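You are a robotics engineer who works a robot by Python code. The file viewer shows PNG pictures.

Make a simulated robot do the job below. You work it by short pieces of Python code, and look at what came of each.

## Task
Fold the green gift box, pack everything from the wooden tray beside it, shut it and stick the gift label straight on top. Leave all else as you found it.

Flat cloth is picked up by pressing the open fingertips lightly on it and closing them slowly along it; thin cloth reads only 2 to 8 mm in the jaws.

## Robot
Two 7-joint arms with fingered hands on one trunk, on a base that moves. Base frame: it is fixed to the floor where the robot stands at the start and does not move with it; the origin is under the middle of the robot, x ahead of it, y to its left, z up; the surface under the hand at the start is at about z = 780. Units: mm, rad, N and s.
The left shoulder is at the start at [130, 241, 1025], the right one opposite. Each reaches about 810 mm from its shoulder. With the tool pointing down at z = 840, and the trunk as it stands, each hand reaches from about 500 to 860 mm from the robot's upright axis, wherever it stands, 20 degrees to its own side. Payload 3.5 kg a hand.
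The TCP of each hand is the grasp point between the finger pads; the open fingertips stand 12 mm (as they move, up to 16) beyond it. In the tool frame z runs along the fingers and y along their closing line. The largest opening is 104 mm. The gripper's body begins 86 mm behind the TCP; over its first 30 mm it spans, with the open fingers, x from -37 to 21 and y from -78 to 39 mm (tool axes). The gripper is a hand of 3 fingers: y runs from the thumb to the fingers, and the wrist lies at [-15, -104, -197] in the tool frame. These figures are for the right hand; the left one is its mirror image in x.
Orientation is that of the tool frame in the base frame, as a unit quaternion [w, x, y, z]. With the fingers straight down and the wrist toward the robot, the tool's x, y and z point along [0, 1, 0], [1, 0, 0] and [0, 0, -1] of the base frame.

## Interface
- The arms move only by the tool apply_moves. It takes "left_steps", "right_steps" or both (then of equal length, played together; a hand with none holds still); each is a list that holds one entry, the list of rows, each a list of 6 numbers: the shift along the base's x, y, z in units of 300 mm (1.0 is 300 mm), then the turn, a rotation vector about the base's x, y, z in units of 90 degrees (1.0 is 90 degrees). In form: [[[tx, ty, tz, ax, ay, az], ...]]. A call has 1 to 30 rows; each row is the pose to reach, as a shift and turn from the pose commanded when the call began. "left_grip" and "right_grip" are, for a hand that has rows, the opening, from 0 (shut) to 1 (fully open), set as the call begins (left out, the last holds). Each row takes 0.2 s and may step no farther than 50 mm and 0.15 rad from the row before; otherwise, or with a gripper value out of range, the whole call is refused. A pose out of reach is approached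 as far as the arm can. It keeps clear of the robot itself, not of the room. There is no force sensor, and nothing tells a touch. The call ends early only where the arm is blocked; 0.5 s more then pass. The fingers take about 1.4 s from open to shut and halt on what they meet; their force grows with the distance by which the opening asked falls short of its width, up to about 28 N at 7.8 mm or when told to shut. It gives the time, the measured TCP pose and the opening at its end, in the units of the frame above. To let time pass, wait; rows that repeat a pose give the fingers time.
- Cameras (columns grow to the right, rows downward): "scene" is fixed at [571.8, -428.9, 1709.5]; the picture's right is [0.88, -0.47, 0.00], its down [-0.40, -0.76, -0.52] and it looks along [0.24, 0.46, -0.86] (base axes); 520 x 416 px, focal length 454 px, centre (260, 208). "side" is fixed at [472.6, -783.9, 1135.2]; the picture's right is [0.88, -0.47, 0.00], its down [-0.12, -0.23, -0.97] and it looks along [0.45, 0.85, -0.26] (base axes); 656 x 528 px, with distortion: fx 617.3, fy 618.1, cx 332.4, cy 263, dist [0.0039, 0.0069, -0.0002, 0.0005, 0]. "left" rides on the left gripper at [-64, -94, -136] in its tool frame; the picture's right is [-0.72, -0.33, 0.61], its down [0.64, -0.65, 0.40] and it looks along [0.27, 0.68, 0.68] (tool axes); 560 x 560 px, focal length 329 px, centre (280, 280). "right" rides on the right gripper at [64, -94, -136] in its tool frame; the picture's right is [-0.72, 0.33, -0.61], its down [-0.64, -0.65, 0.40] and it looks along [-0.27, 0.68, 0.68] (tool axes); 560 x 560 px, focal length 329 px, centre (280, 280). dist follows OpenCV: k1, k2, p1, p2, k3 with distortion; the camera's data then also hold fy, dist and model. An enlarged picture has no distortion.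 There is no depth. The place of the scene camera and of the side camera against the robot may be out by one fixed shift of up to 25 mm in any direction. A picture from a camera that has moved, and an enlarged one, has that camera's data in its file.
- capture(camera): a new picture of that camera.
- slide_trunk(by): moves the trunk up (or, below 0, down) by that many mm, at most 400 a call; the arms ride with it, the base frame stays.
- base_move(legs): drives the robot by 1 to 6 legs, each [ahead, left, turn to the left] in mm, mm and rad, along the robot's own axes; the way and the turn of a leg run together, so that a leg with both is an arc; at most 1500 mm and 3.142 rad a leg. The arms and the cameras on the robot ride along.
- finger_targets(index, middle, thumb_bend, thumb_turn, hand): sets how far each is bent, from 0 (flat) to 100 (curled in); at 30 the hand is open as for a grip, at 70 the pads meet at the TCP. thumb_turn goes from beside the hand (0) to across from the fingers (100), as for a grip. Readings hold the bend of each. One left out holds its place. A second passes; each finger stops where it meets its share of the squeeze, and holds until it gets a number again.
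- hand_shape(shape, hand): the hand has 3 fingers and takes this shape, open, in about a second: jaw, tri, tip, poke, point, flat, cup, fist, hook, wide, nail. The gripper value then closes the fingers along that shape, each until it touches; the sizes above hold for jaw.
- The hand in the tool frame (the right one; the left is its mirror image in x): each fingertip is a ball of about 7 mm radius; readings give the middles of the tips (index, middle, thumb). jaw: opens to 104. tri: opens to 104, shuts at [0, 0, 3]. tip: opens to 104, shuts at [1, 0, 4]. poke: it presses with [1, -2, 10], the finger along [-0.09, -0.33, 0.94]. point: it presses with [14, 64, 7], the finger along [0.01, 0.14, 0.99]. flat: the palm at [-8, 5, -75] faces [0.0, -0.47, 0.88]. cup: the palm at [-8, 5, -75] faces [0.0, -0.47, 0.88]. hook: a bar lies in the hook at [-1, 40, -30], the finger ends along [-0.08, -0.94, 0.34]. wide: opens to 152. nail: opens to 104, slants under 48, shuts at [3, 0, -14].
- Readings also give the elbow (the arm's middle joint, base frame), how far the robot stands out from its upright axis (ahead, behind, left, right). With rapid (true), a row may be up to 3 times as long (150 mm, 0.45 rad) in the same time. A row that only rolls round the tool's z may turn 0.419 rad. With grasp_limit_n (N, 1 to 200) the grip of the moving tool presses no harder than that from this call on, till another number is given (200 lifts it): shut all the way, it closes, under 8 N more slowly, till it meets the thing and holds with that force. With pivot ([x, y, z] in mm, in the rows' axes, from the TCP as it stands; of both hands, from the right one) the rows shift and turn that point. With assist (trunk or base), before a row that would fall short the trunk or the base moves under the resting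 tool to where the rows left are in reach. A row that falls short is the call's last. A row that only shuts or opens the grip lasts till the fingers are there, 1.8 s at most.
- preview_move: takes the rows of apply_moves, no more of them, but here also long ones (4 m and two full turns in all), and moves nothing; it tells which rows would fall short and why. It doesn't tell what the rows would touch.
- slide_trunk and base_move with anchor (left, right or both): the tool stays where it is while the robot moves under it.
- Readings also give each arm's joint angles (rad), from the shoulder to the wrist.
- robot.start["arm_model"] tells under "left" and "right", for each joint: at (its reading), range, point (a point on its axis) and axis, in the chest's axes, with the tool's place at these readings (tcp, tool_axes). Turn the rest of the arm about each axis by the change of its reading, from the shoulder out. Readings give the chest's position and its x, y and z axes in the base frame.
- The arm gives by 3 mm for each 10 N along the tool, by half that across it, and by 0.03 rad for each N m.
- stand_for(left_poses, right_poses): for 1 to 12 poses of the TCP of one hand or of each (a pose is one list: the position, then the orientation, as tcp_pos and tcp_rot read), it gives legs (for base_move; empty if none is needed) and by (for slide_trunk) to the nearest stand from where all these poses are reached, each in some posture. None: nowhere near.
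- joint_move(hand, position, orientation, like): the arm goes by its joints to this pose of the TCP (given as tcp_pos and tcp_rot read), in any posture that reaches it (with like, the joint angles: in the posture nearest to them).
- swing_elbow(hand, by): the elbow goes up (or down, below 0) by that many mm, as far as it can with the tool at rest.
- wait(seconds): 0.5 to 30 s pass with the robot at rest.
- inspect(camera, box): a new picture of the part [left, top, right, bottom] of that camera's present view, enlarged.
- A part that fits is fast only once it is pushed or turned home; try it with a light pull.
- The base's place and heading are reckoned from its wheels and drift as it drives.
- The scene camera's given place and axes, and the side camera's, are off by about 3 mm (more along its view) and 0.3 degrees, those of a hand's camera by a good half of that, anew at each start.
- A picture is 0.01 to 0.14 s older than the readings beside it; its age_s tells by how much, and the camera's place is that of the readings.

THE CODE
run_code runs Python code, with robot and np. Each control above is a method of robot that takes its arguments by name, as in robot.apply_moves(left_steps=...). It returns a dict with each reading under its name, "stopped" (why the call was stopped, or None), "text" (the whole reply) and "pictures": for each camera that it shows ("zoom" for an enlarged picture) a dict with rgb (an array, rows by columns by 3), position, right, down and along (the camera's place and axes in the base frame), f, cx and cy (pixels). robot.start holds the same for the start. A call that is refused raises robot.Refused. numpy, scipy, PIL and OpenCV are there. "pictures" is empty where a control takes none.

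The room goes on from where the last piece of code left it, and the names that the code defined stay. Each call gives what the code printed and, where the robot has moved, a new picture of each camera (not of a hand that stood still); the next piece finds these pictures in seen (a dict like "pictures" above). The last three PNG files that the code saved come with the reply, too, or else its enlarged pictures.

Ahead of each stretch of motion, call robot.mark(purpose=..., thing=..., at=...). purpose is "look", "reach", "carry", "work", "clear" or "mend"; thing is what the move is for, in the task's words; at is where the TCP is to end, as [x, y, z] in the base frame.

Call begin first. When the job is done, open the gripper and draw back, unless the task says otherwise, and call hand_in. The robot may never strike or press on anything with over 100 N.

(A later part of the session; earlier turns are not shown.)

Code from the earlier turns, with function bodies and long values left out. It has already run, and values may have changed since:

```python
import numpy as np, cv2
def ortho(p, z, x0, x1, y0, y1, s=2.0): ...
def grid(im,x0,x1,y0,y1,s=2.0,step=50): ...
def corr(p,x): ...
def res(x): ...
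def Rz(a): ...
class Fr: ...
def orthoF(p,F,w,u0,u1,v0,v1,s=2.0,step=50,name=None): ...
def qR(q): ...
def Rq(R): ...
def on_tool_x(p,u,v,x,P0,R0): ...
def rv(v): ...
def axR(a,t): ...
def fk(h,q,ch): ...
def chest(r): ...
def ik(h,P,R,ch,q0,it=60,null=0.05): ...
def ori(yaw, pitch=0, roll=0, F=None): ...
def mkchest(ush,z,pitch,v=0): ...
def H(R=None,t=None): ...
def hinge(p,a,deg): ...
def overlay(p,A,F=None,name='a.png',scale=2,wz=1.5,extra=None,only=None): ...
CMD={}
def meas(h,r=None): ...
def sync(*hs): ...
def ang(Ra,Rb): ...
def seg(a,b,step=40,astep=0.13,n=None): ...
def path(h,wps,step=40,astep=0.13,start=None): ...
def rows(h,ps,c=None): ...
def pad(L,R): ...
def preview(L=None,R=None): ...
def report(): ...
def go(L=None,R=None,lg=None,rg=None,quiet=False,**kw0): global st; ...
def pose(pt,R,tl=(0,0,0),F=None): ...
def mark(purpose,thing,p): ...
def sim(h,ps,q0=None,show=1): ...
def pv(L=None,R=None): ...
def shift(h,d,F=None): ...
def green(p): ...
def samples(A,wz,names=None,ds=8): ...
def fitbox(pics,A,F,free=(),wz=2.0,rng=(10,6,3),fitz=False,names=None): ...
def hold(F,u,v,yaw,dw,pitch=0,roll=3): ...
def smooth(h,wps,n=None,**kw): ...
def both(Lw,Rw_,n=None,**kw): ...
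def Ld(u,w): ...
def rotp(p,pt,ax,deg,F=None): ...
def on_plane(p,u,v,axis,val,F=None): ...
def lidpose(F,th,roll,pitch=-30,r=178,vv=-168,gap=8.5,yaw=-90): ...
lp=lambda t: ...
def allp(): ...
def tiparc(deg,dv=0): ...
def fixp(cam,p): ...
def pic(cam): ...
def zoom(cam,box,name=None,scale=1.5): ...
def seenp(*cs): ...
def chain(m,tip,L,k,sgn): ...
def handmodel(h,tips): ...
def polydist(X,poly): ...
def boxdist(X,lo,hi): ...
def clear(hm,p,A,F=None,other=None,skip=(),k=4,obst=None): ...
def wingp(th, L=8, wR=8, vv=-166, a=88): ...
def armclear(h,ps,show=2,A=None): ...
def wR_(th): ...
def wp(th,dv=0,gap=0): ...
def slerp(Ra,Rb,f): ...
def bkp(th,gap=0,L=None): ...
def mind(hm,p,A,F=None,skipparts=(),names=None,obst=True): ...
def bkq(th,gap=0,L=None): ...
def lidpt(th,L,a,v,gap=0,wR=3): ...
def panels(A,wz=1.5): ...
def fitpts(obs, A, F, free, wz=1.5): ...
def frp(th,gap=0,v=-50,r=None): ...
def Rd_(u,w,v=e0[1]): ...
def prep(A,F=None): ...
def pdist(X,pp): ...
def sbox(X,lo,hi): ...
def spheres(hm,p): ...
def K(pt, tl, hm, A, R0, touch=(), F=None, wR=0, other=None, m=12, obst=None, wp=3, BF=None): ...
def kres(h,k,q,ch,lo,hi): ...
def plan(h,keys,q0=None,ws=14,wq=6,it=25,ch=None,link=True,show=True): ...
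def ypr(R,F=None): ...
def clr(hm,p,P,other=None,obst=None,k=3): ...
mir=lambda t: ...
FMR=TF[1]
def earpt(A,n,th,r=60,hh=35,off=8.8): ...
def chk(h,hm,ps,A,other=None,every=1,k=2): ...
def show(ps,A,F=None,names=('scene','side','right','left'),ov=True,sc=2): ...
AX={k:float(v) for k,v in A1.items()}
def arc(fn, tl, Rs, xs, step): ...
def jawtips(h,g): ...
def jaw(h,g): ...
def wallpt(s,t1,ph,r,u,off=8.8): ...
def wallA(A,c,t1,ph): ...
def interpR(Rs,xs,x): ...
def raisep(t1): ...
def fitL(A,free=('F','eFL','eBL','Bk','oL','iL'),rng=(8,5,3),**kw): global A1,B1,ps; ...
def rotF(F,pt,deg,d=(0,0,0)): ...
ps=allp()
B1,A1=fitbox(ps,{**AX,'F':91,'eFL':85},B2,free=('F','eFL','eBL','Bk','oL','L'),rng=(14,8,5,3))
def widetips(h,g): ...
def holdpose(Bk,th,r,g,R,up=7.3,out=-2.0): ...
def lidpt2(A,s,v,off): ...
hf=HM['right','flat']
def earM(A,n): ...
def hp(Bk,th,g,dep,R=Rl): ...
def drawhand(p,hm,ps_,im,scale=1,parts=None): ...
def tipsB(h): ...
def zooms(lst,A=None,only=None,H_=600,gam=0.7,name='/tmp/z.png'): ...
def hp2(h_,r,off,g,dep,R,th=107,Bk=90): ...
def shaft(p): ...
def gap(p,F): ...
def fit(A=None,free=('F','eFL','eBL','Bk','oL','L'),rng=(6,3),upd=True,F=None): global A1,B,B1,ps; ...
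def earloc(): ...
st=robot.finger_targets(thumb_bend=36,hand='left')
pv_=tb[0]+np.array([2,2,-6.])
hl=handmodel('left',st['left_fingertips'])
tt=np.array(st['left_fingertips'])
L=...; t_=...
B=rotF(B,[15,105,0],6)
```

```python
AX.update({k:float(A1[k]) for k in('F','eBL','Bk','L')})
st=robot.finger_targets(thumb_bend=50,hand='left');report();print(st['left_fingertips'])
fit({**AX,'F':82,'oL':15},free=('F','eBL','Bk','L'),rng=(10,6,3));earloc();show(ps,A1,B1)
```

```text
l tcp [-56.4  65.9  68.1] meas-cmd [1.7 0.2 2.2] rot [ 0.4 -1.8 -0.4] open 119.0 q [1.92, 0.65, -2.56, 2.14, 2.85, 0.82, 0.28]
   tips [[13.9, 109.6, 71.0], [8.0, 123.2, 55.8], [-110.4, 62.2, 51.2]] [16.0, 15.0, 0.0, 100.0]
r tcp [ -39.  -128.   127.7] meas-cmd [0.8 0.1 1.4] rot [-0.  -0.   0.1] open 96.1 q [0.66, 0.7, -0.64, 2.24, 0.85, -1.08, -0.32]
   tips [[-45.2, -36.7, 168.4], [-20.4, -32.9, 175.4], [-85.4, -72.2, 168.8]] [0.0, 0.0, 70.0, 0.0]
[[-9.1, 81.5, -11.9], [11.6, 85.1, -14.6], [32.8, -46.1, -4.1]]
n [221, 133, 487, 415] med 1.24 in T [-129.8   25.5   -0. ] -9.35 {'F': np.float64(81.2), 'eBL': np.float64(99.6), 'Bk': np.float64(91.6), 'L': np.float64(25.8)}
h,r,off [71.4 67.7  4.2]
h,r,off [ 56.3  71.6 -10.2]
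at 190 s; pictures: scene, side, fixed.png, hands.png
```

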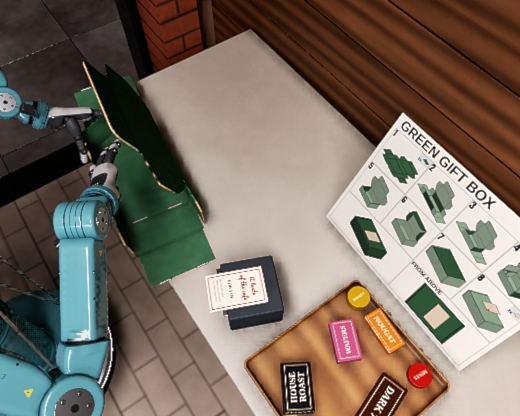

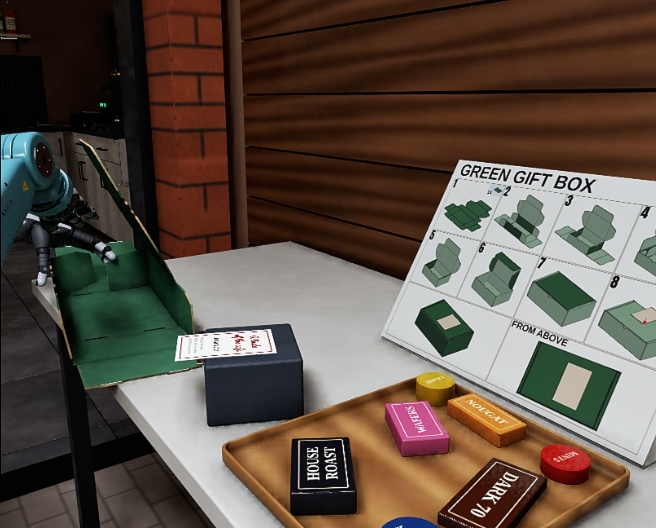

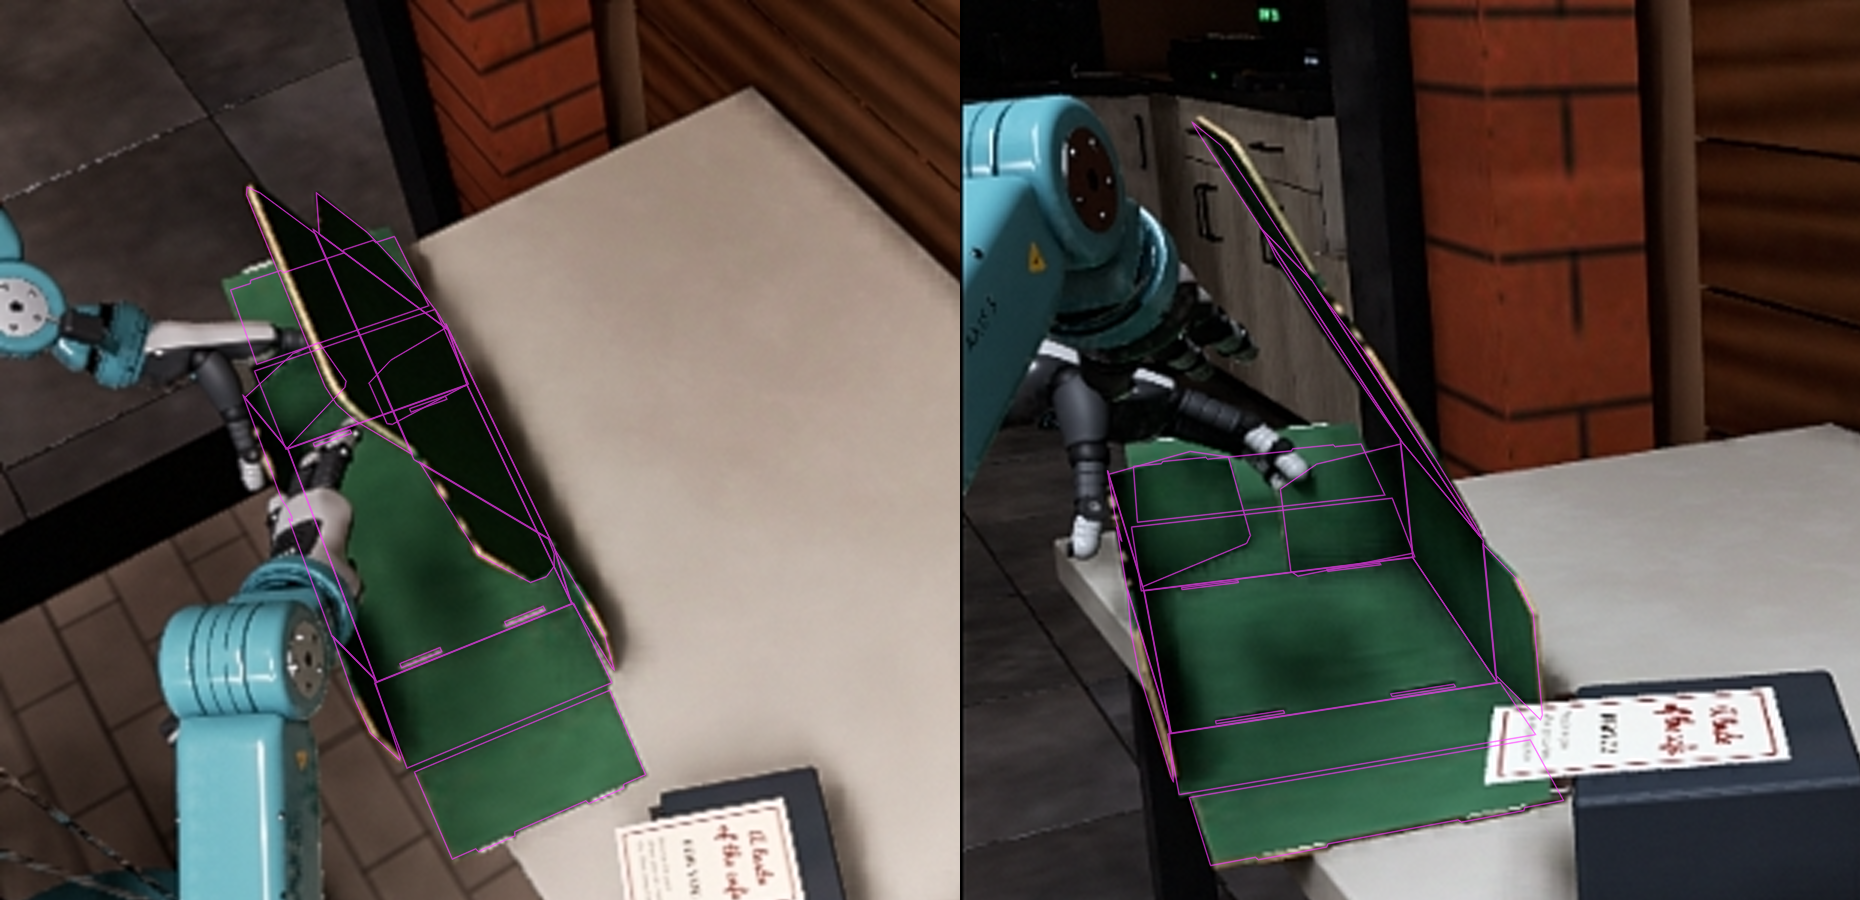

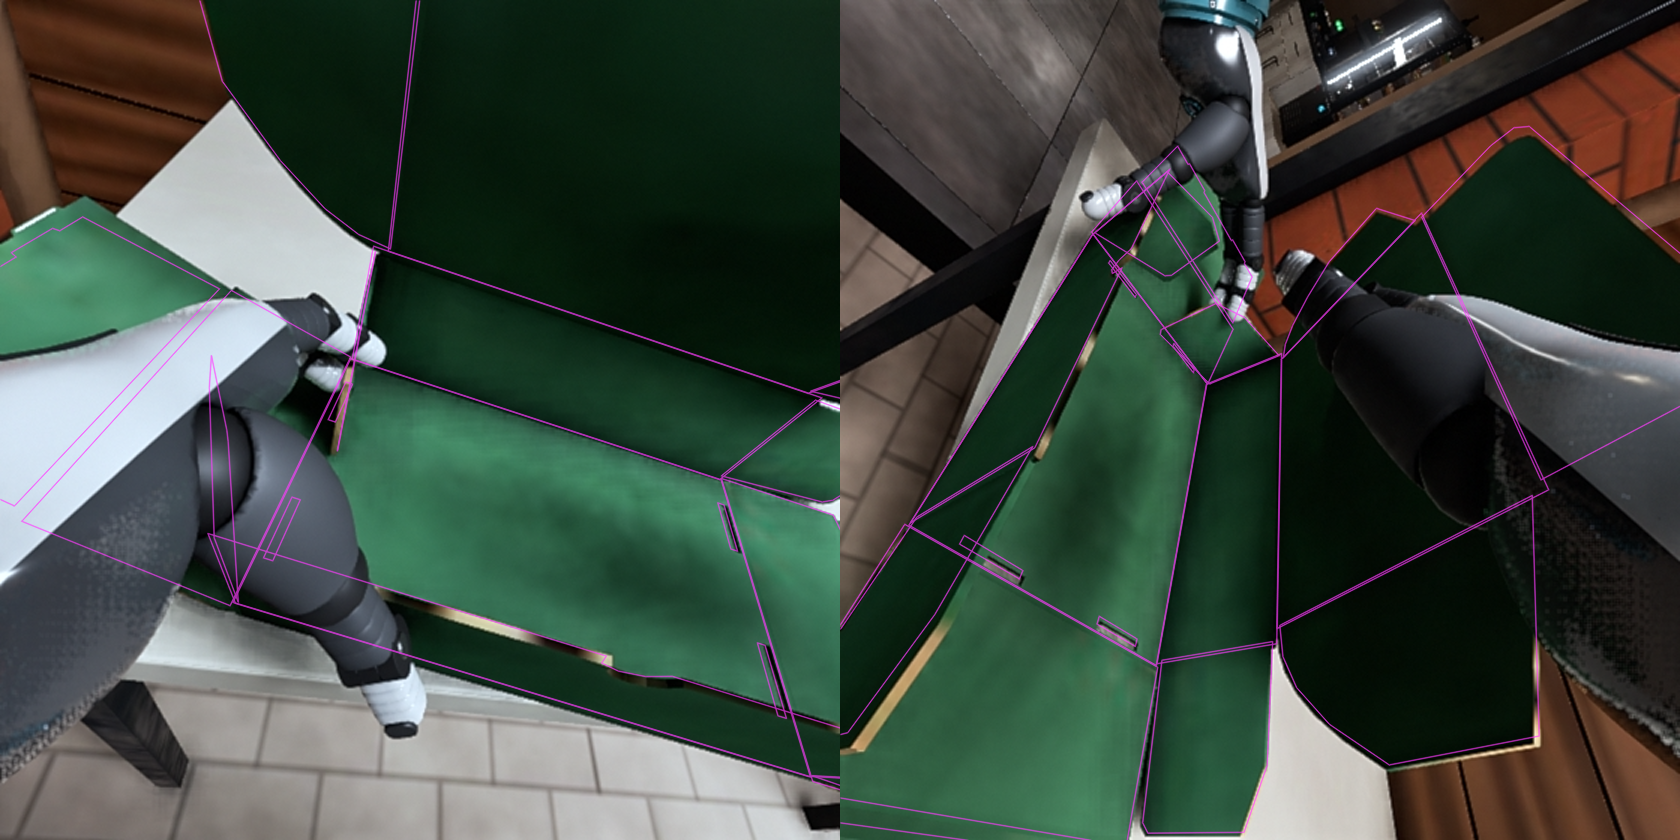

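```python
AX.update({k:float(A1[k]) for k in('F','eBL','Bk','L')});AX['oL']=20
HL=handmodel('left',st['left_fingertips']);othL=spheres(HL,meas('left'));ks=[]
LS=(25,5,-15,-35,-55)
for Lx in LS: ks.append(K(lidpt2({**AX,'L':Lx},120,-5,8.8),FMR,hf,{**AX,'L':Lx},ori(70,16,-20),('L',),other=othL))
pl=plan('right',ks)
Rs=[p[1] for p in pl][::-1];xs=list(LS)[::-1]
lidp=lambda x:pose(lidpt2({**AX,'L':x},120,-5,8.8),interpR(Rs,xs,x),FMR)
R=seg(CMD['right'],lidp(25),step=28)+[lidp(x) for x in(17,9,1,-7,-15)]
t_=pv(None,R);print(t_,len(R))
if t_=='ok':
    mark('work','green gift box',R[-1]);go(None,R);fit({**AX,'L':-15},free=('F','eBL','Bk','L'),rng=(10,6,3));earloc();show(ps,A1,B1)
```

```text
0 [ 18.  -5. 185.] ypr [78, 20, -27] e0 [ 0.6  0.6 -0.7  2.1  0.7 -1.  -0.3] L/mid3:-0 T/mid1:11 wR/palm:32
1 [ 57.  -5. 200.] ypr [77, 20, -27] e0 [ 0.7  0.5 -0.6  2.   0.7 -1.  -0.3] L/mid3:0 T/mid2:22 wR/palm:46
2 [ 99.  -5. 200.] ypr [75, 20, -27] e0 [ 0.8  0.5 -0.7  1.9  0.7 -1.  -0.4] L/mid3:0 T/mid2:28 wR/palm:58
3 [138.  -5. 186.] ypr [73, 19, -28] e0 [ 0.9  0.4 -0.7  1.7  0.7 -0.9 -0.5] L/mid3:0 T/mid3:31 wR/palm:63
4 [170.  -5. 160.] ypr [72, 19, -28] e0 [ 0.9  0.4 -0.7  1.5  0.8 -0.8 -0.5] L/mid3:-0 T/mid3:31 Bk/th2:46
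ok 7
["right joints allow a turn about the tool's z of: [1.222, -3.491]"]
l tcp [-56.5  65.1  68. ] meas-cmd [ 1.9 -0.   2.1] rot [ 0.5 -1.8 -0.5] open 118.4 q [1.92, 0.65, -2.56, 2.14, 2.85, 0.82, 0.28]
   tips [[13.6, 108.2, 72.6], [8.0, 122.3, 55.8], [-110.0, 62.1, 50.0]] [16.0, 15.0, 0.0, 100.0]
r tcp [ 73.6 -93.3 144.8] meas-cmd [-0.1  1.2  1.6] rot [-0.  -0.1  0.4] open 96.1 q [0.82, 0.5, -0.67, 1.87, 0.74, -0.94, -0.39]
   tips [[73.4, -4.8, 191.9], [97.0, -4.3, 200.7], [29.4, -34.9, 184.8]] [0.0, 1.0, 70.0, 0.0]
n [109, 164, 356, 302] med 1.22 in T [-128.8   24.1   -0. ] -7.66 {'F': np.float64(82.4), 'eBL': np.float64(99.5), 'Bk': np.float64(90.8), 'L': np.float64(-12.0)}
h,r,off [71.9 66.6  4.6]
h,r,off [ 55.3  69.6 -10.4]
at 192 s; pictures: scene, right, side, fixed.png, hands.png
```

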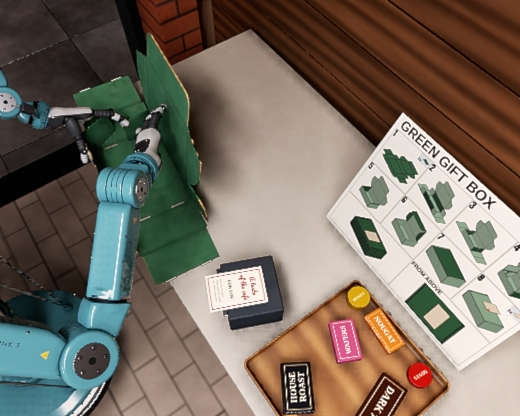

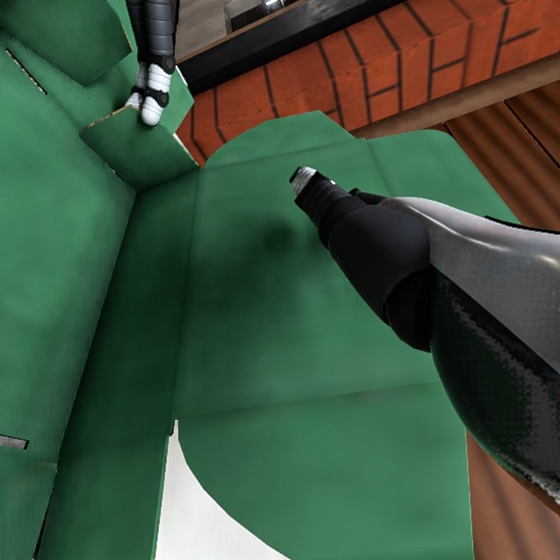

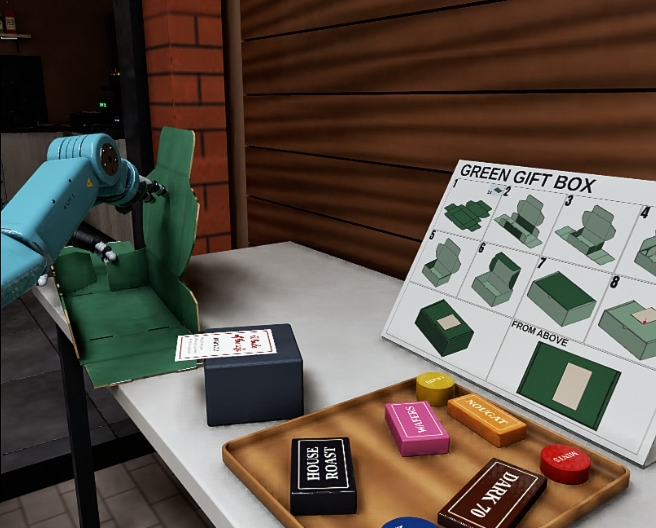

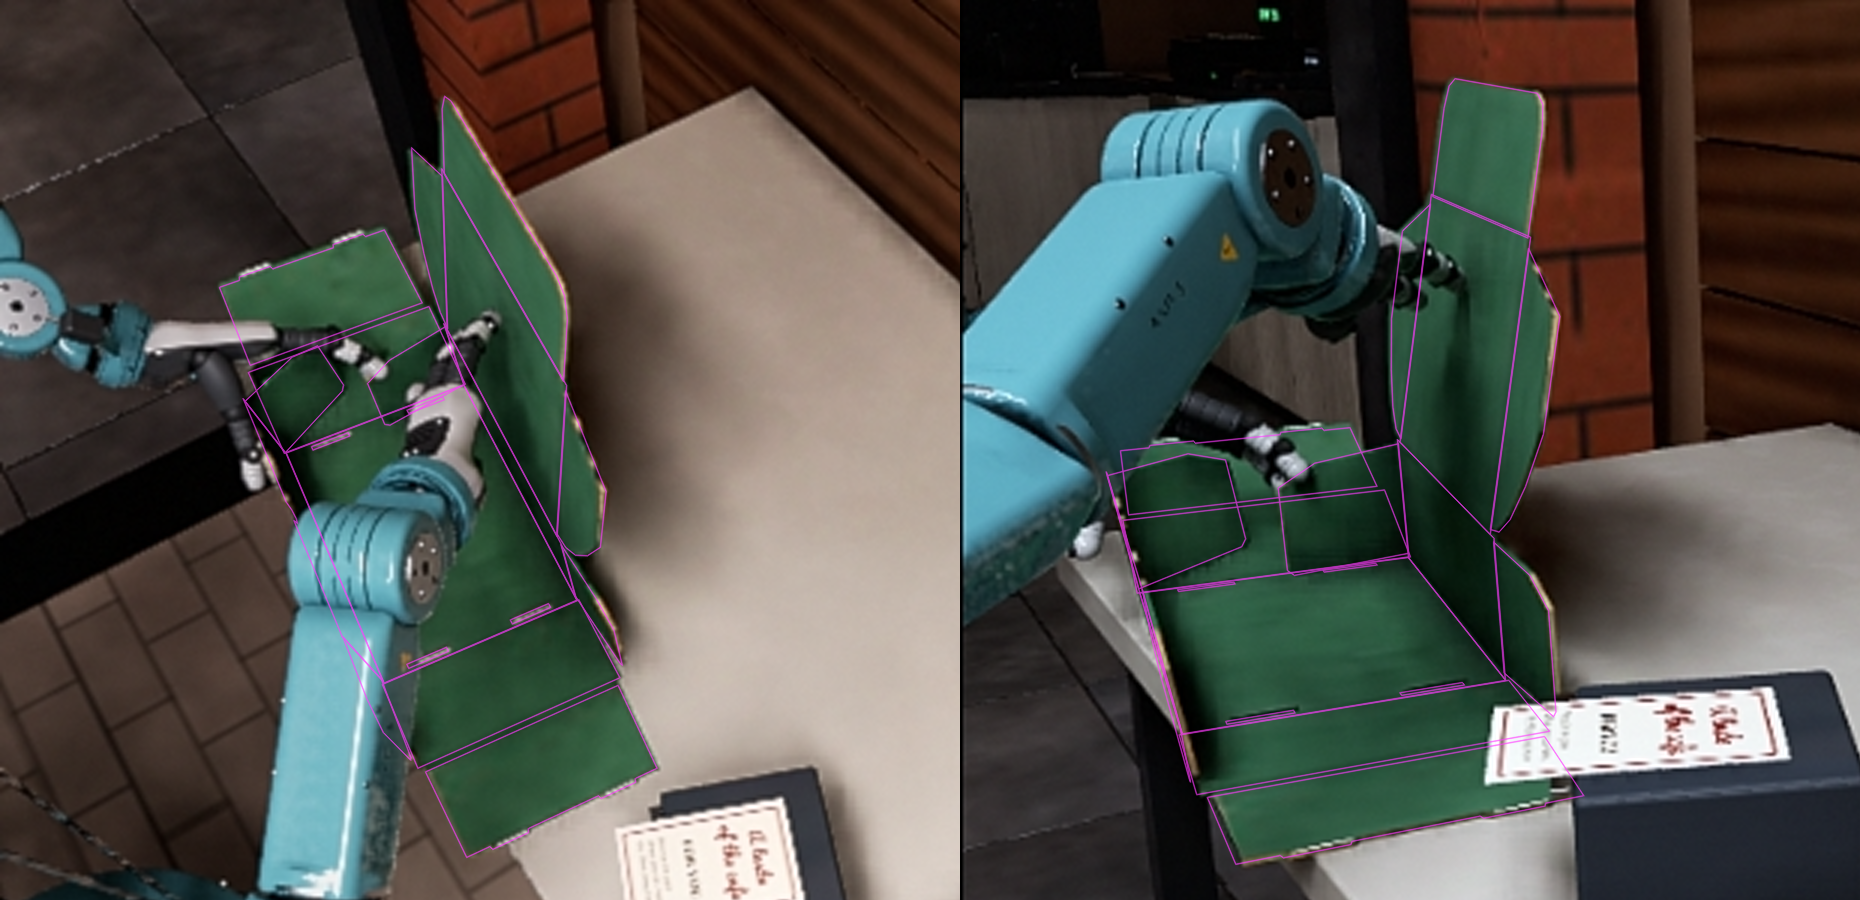

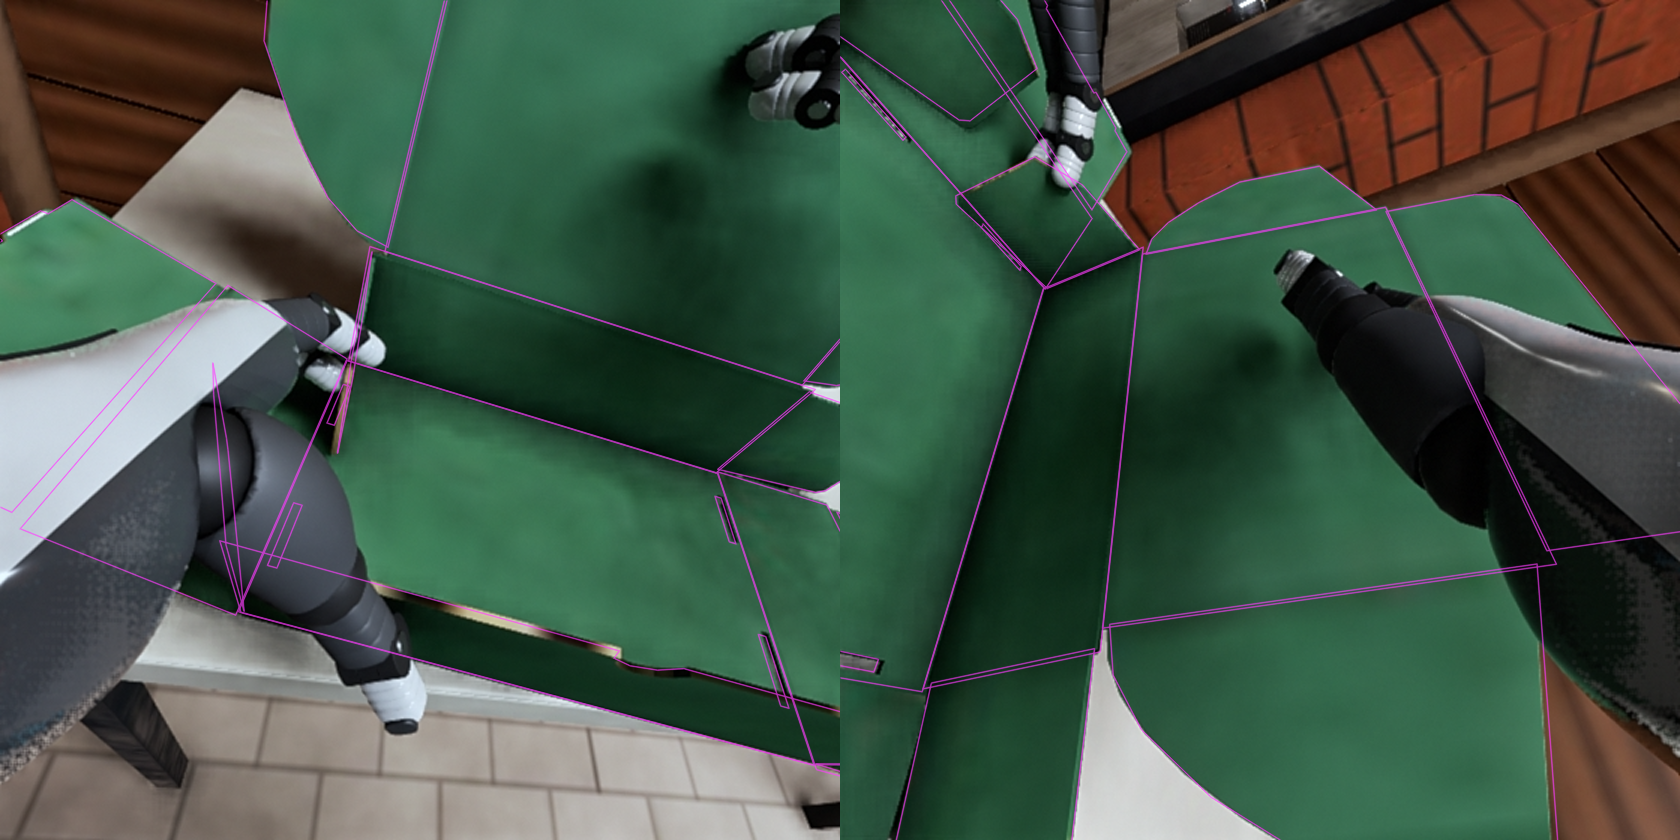

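```python
AX.update({k:float(A1[k]) for k in('F','eBL','Bk','L')})
othL=spheres(HL,meas('left'));ks=[];LS=((-14,130,25),(-22,140,60),(-34,145,85),(-46,145,90))
for Lx,s_,v_ in LS: ks.append(K(lidpt2({**AX,'L':Lx},s_,v_,8.8),FMR,hf,{**AX,'L':Lx},ori(72,20,-25),('L',),other=othL))
pl=plan('right',ks)
R=[CMD['right']]+path('right',pl,step=25);L=[shift('left',[0,-0.5,-3]),shift('left',[0,-1,-5.5])]
t_=pv(L,R);print(t_,len(R))
if t_=='ok':
    go(L,R);fit({**AX,'L':-45},free=('F','eBL','Bk','L'),rng=(12,6,3));earloc();show(ps,A1,B1)
```

```text
0 [102.  25. 210.] ypr [74, 20, -28] e0 [ 0.9  0.4 -0.7  1.8  0.7 -1.  -0.4] L/mid3:0 T/mid2:20 wR/palm:71
1 [123.  60. 215.] ypr [74, 20, -28] e0 [ 1.   0.3 -0.8  1.7  0.7 -0.9 -0.4] L/mid3:-0 T/mid3:12 wL/mid3:49
2 [153.  85. 208.] ypr [73, 20, -28] e0 [ 1.   0.2 -0.8  1.5  0.6 -0.9 -0.4] L/mid3:0 T/mid3:7 wL/mid3:24
3 [177.  90. 190.] ypr [72, 20, -28] e0 [ 1.1  0.2 -0.8  1.3  0.6 -0.8 -0.4] L/mid3:0 T/mid3:7 wL/mid3:20
ok 9
["left joints allow a turn about the tool's z of: [5.061, 0.0]", "right joints allow a turn about the tool's z of: [0.873, -1.222]"]
l tcp [-55.8  67.3  63.3] meas-cmd [1.9 0.1 2.9] rot [ 0.8 -1.8 -0.2] open 116.9 q [1.91, 0.64, -2.56, 2.14, 2.86, 0.83, 0.28]
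   tips [[14.1, 108.5, 67.4], [9.9, 122.6, 51.2], [-107.5, 63.1, 46.0]] [16.0, 14.0, 33.0, 100.0]
r tcp [145.6   3.  133. ] meas-cmd [-1.   0.9 -0.2] rot [ 0.5 -0.2  0.5] open 96.1 q [1.04, 0.16, -0.77, 1.34, 0.65, -0.8, -0.46]
   tips [[150.7, 91.1, 180.5], [171.9, 92.4, 194.4], [105.0, 63.9, 173.0]] [0.0, 0.0, 70.0, 0.0]
n [57, 162, 347, 327] med 0.93 in T [-111.2   17.5    0. ] -0.9 {'F': np.float64(75.4), 'eBL': np.float64(96.3), 'Bk': np.float64(90.2), 'L': np.float64(-39.7)}
h,r,off [66.2 73.2  4.1]
h,r,off [ 50.   74.1 -10.6]
at 194 s; pictures: scene, right, left, side, fixed.png, hands.png
```

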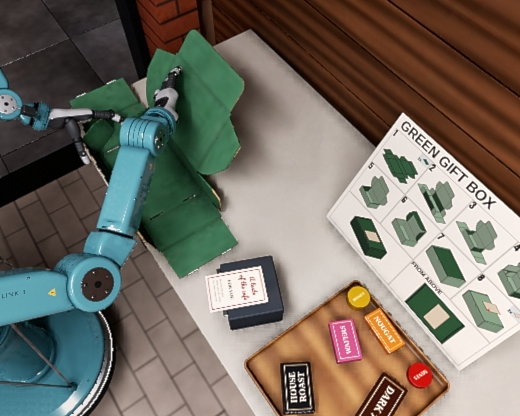

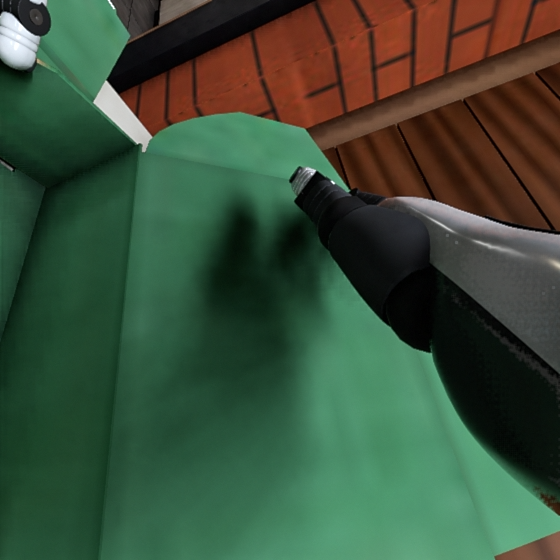

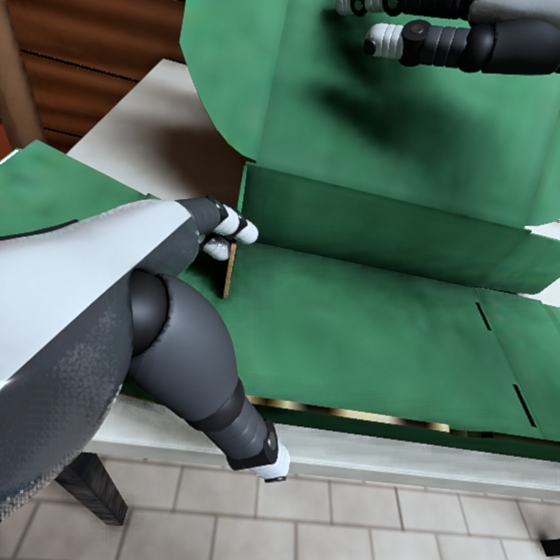

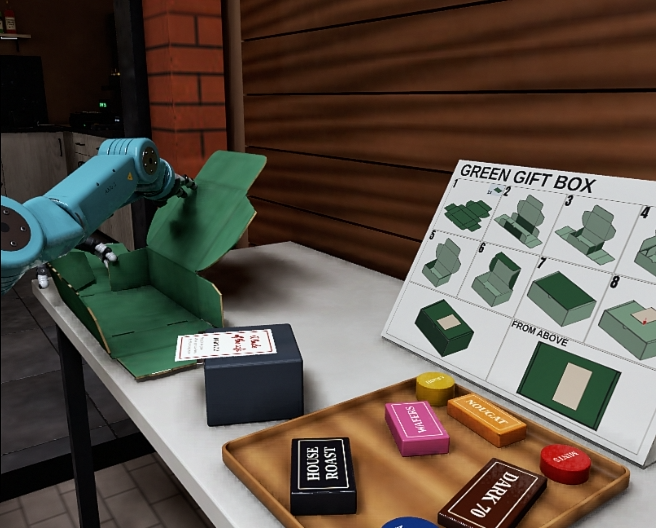

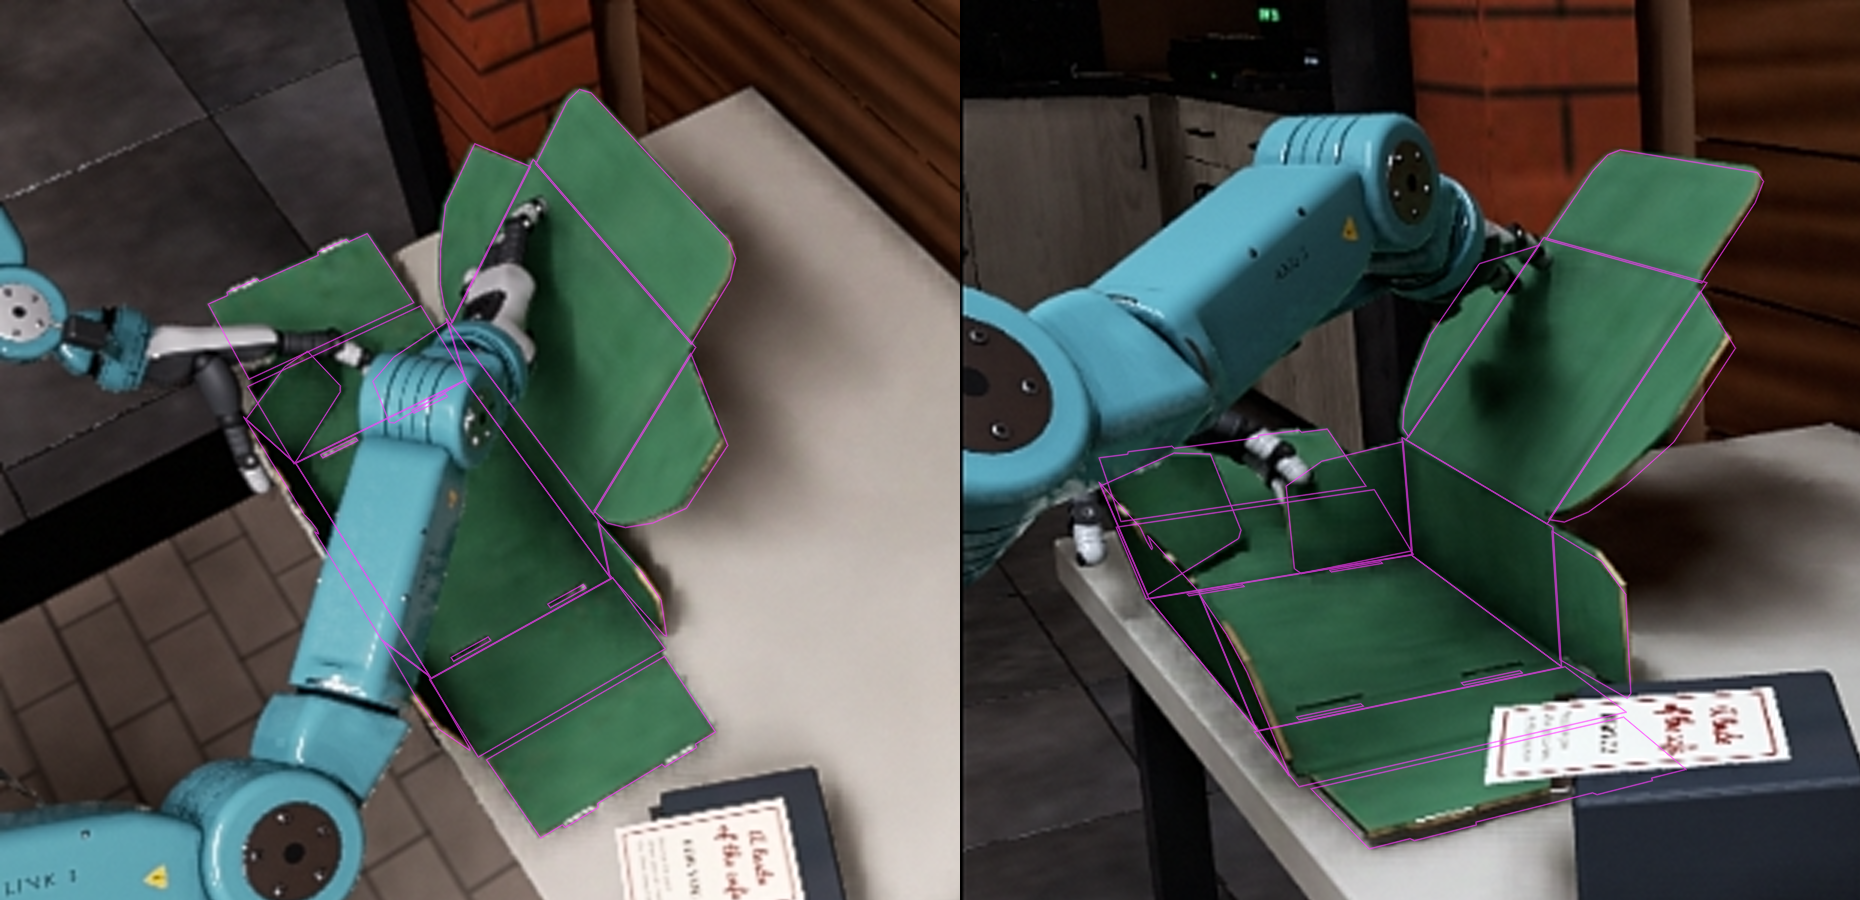

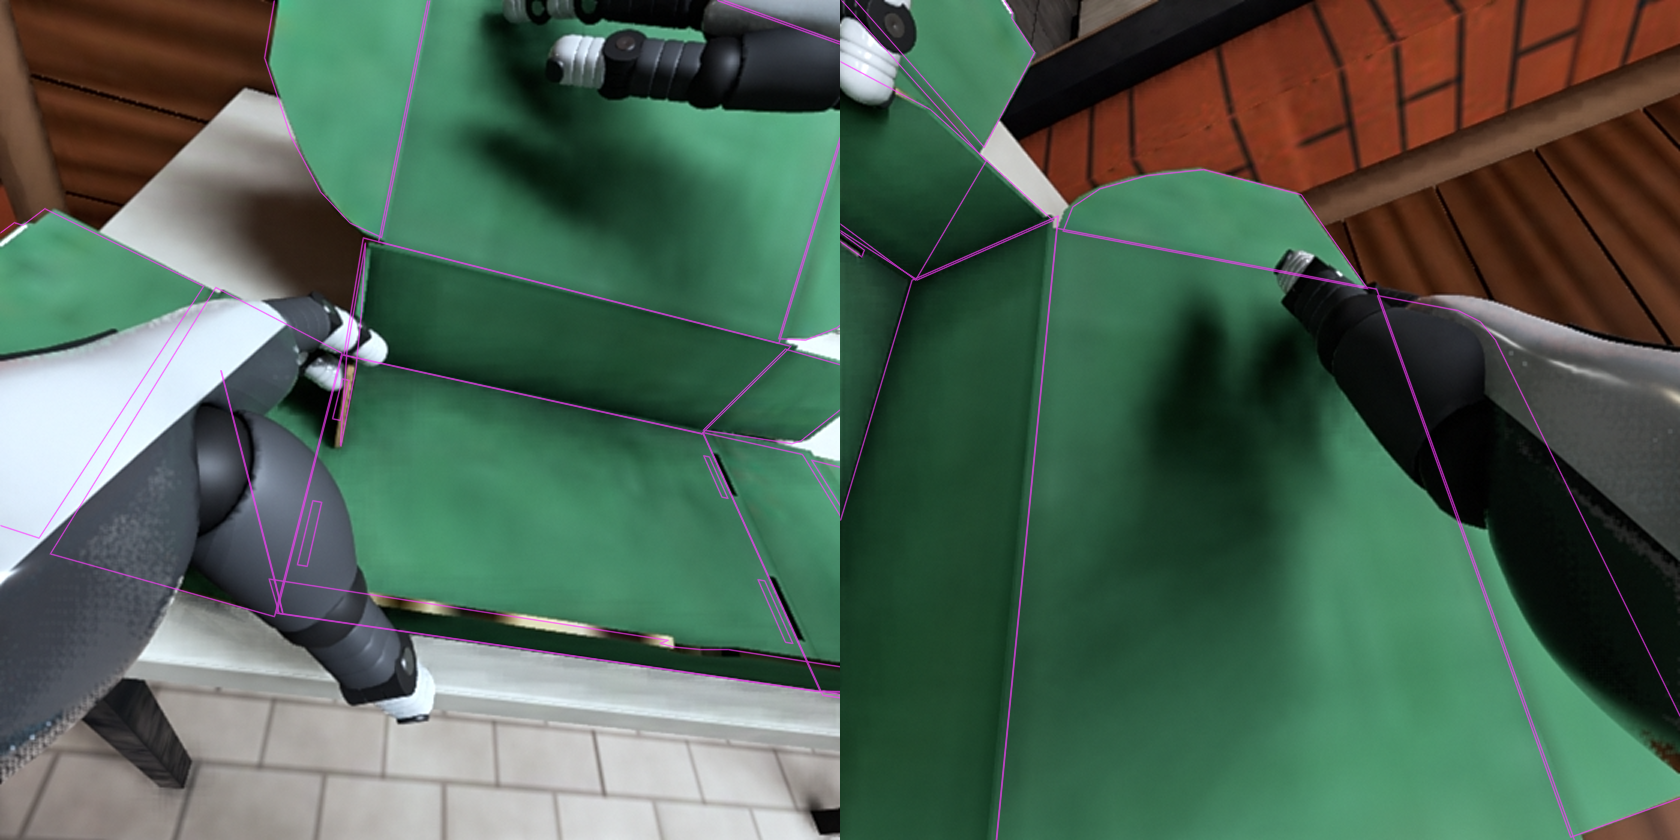

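```python
AX.update({k:float(A1[k]) for k in('F','eBL','Bk','L')})
c=B.l(CMD['right'][0]+CMD['right'][1]@FMR);d=c-np.array([81.5,0,81.5]);print(c,np.degrees(np.arctan2(d[0],d[2])),np.hypot(d[0],d[2]))
othL=spheres(HL,meas('left'));ks=[];s0=np.hypot(d[0],d[2])
for Lx in(-30,-15,0,15,30): ks.append(K(lidpt2({**AX,'L':Lx},s0,c[1]+np.interp(Lx,[-30,10,30],[-4,-20,-60]),8.8),FMR,hf,{**AX,'L':min(Lx,20)},CMD['right'][1],('L','T'),other=othL))
pl=plan('right',ks)
R=path('right',pl,step=27)
t_=pv(None,R);print(t_,len(R))
if t_=='ok':
    mark('clear','green gift box',R[-1]);go(None,R)
    ps=allp();show(ps,{**AX,'L':5},B)
```

```text
[168.7326335   74.80937734 189.86024439] 38.8349109236308 139.10957879316376
0 [143.  71. 207.] ypr [65, 20, -28] e0 [ 1.   0.2 -0.8  1.5  0.6 -0.9 -0.4] L/mid3:0 T/mid3:12 wL/mid3:38
1 [108.  65. 218.] ypr [66, 20, -28] e0 [ 1.   0.3 -0.8  1.7  0.6 -1.  -0.3] L/mid3:0 T/mid3:12 wL/mid3:44
2 [ 72.  59. 221.] ypr [67, 21, -28] e0 [ 0.9  0.3 -0.8  1.8  0.6 -1.  -0.3] L/mid3:0 T/mid3:11 wL/mid3:50
3 [ 36.  45. 213.] ypr [68, 20, -28] e0 [ 0.8  0.4 -0.8  2.   0.6 -1.  -0.2] L/mid3:0 T/mid2:8 wL/mid3:64
4 [  4.  15. 197.] ypr [68, 20, -28] e0 [ 0.7  0.5 -0.7  2.1  0.6 -1.  -0.2] L/mid3:24 T/mid3:31 F/th2:86
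ok 10
["right joints allow a turn about the tool's z of: [1.047, -4.538]"]
l tcp [-65.5  79.2  63.3] meas-cmd [ 1.7 -0.6  2.9] rot [ 0.5 -1.8 -0.2] open 116.8 q [1.91, 0.64, -2.56, 2.14, 2.86, 0.83, 0.28]
   tips [[10.9, 111.4, 67.5], [6.2, 126.3, 51.0], [-117.4, 81.2, 46.1]] [16.0, 14.0, 33.0, 100.0]
r tcp [-32.7 -70.2 141.8] meas-cmd [-0.7  0.8  1.5] rot [ 0.4 -0.2  0.1] open 96.1 q [0.69, 0.51, -0.7, 2.14, 0.56, -1.04, -0.24]
   tips [[-22.0, 17.3, 189.5], [2.3, 15.3, 199.5], [-69.3, -6.9, 182.0]] [0.0, 0.0, 70.0, 0.0]
at 197 s; pictures: scene, right, side, fixed.png, hands.png
```

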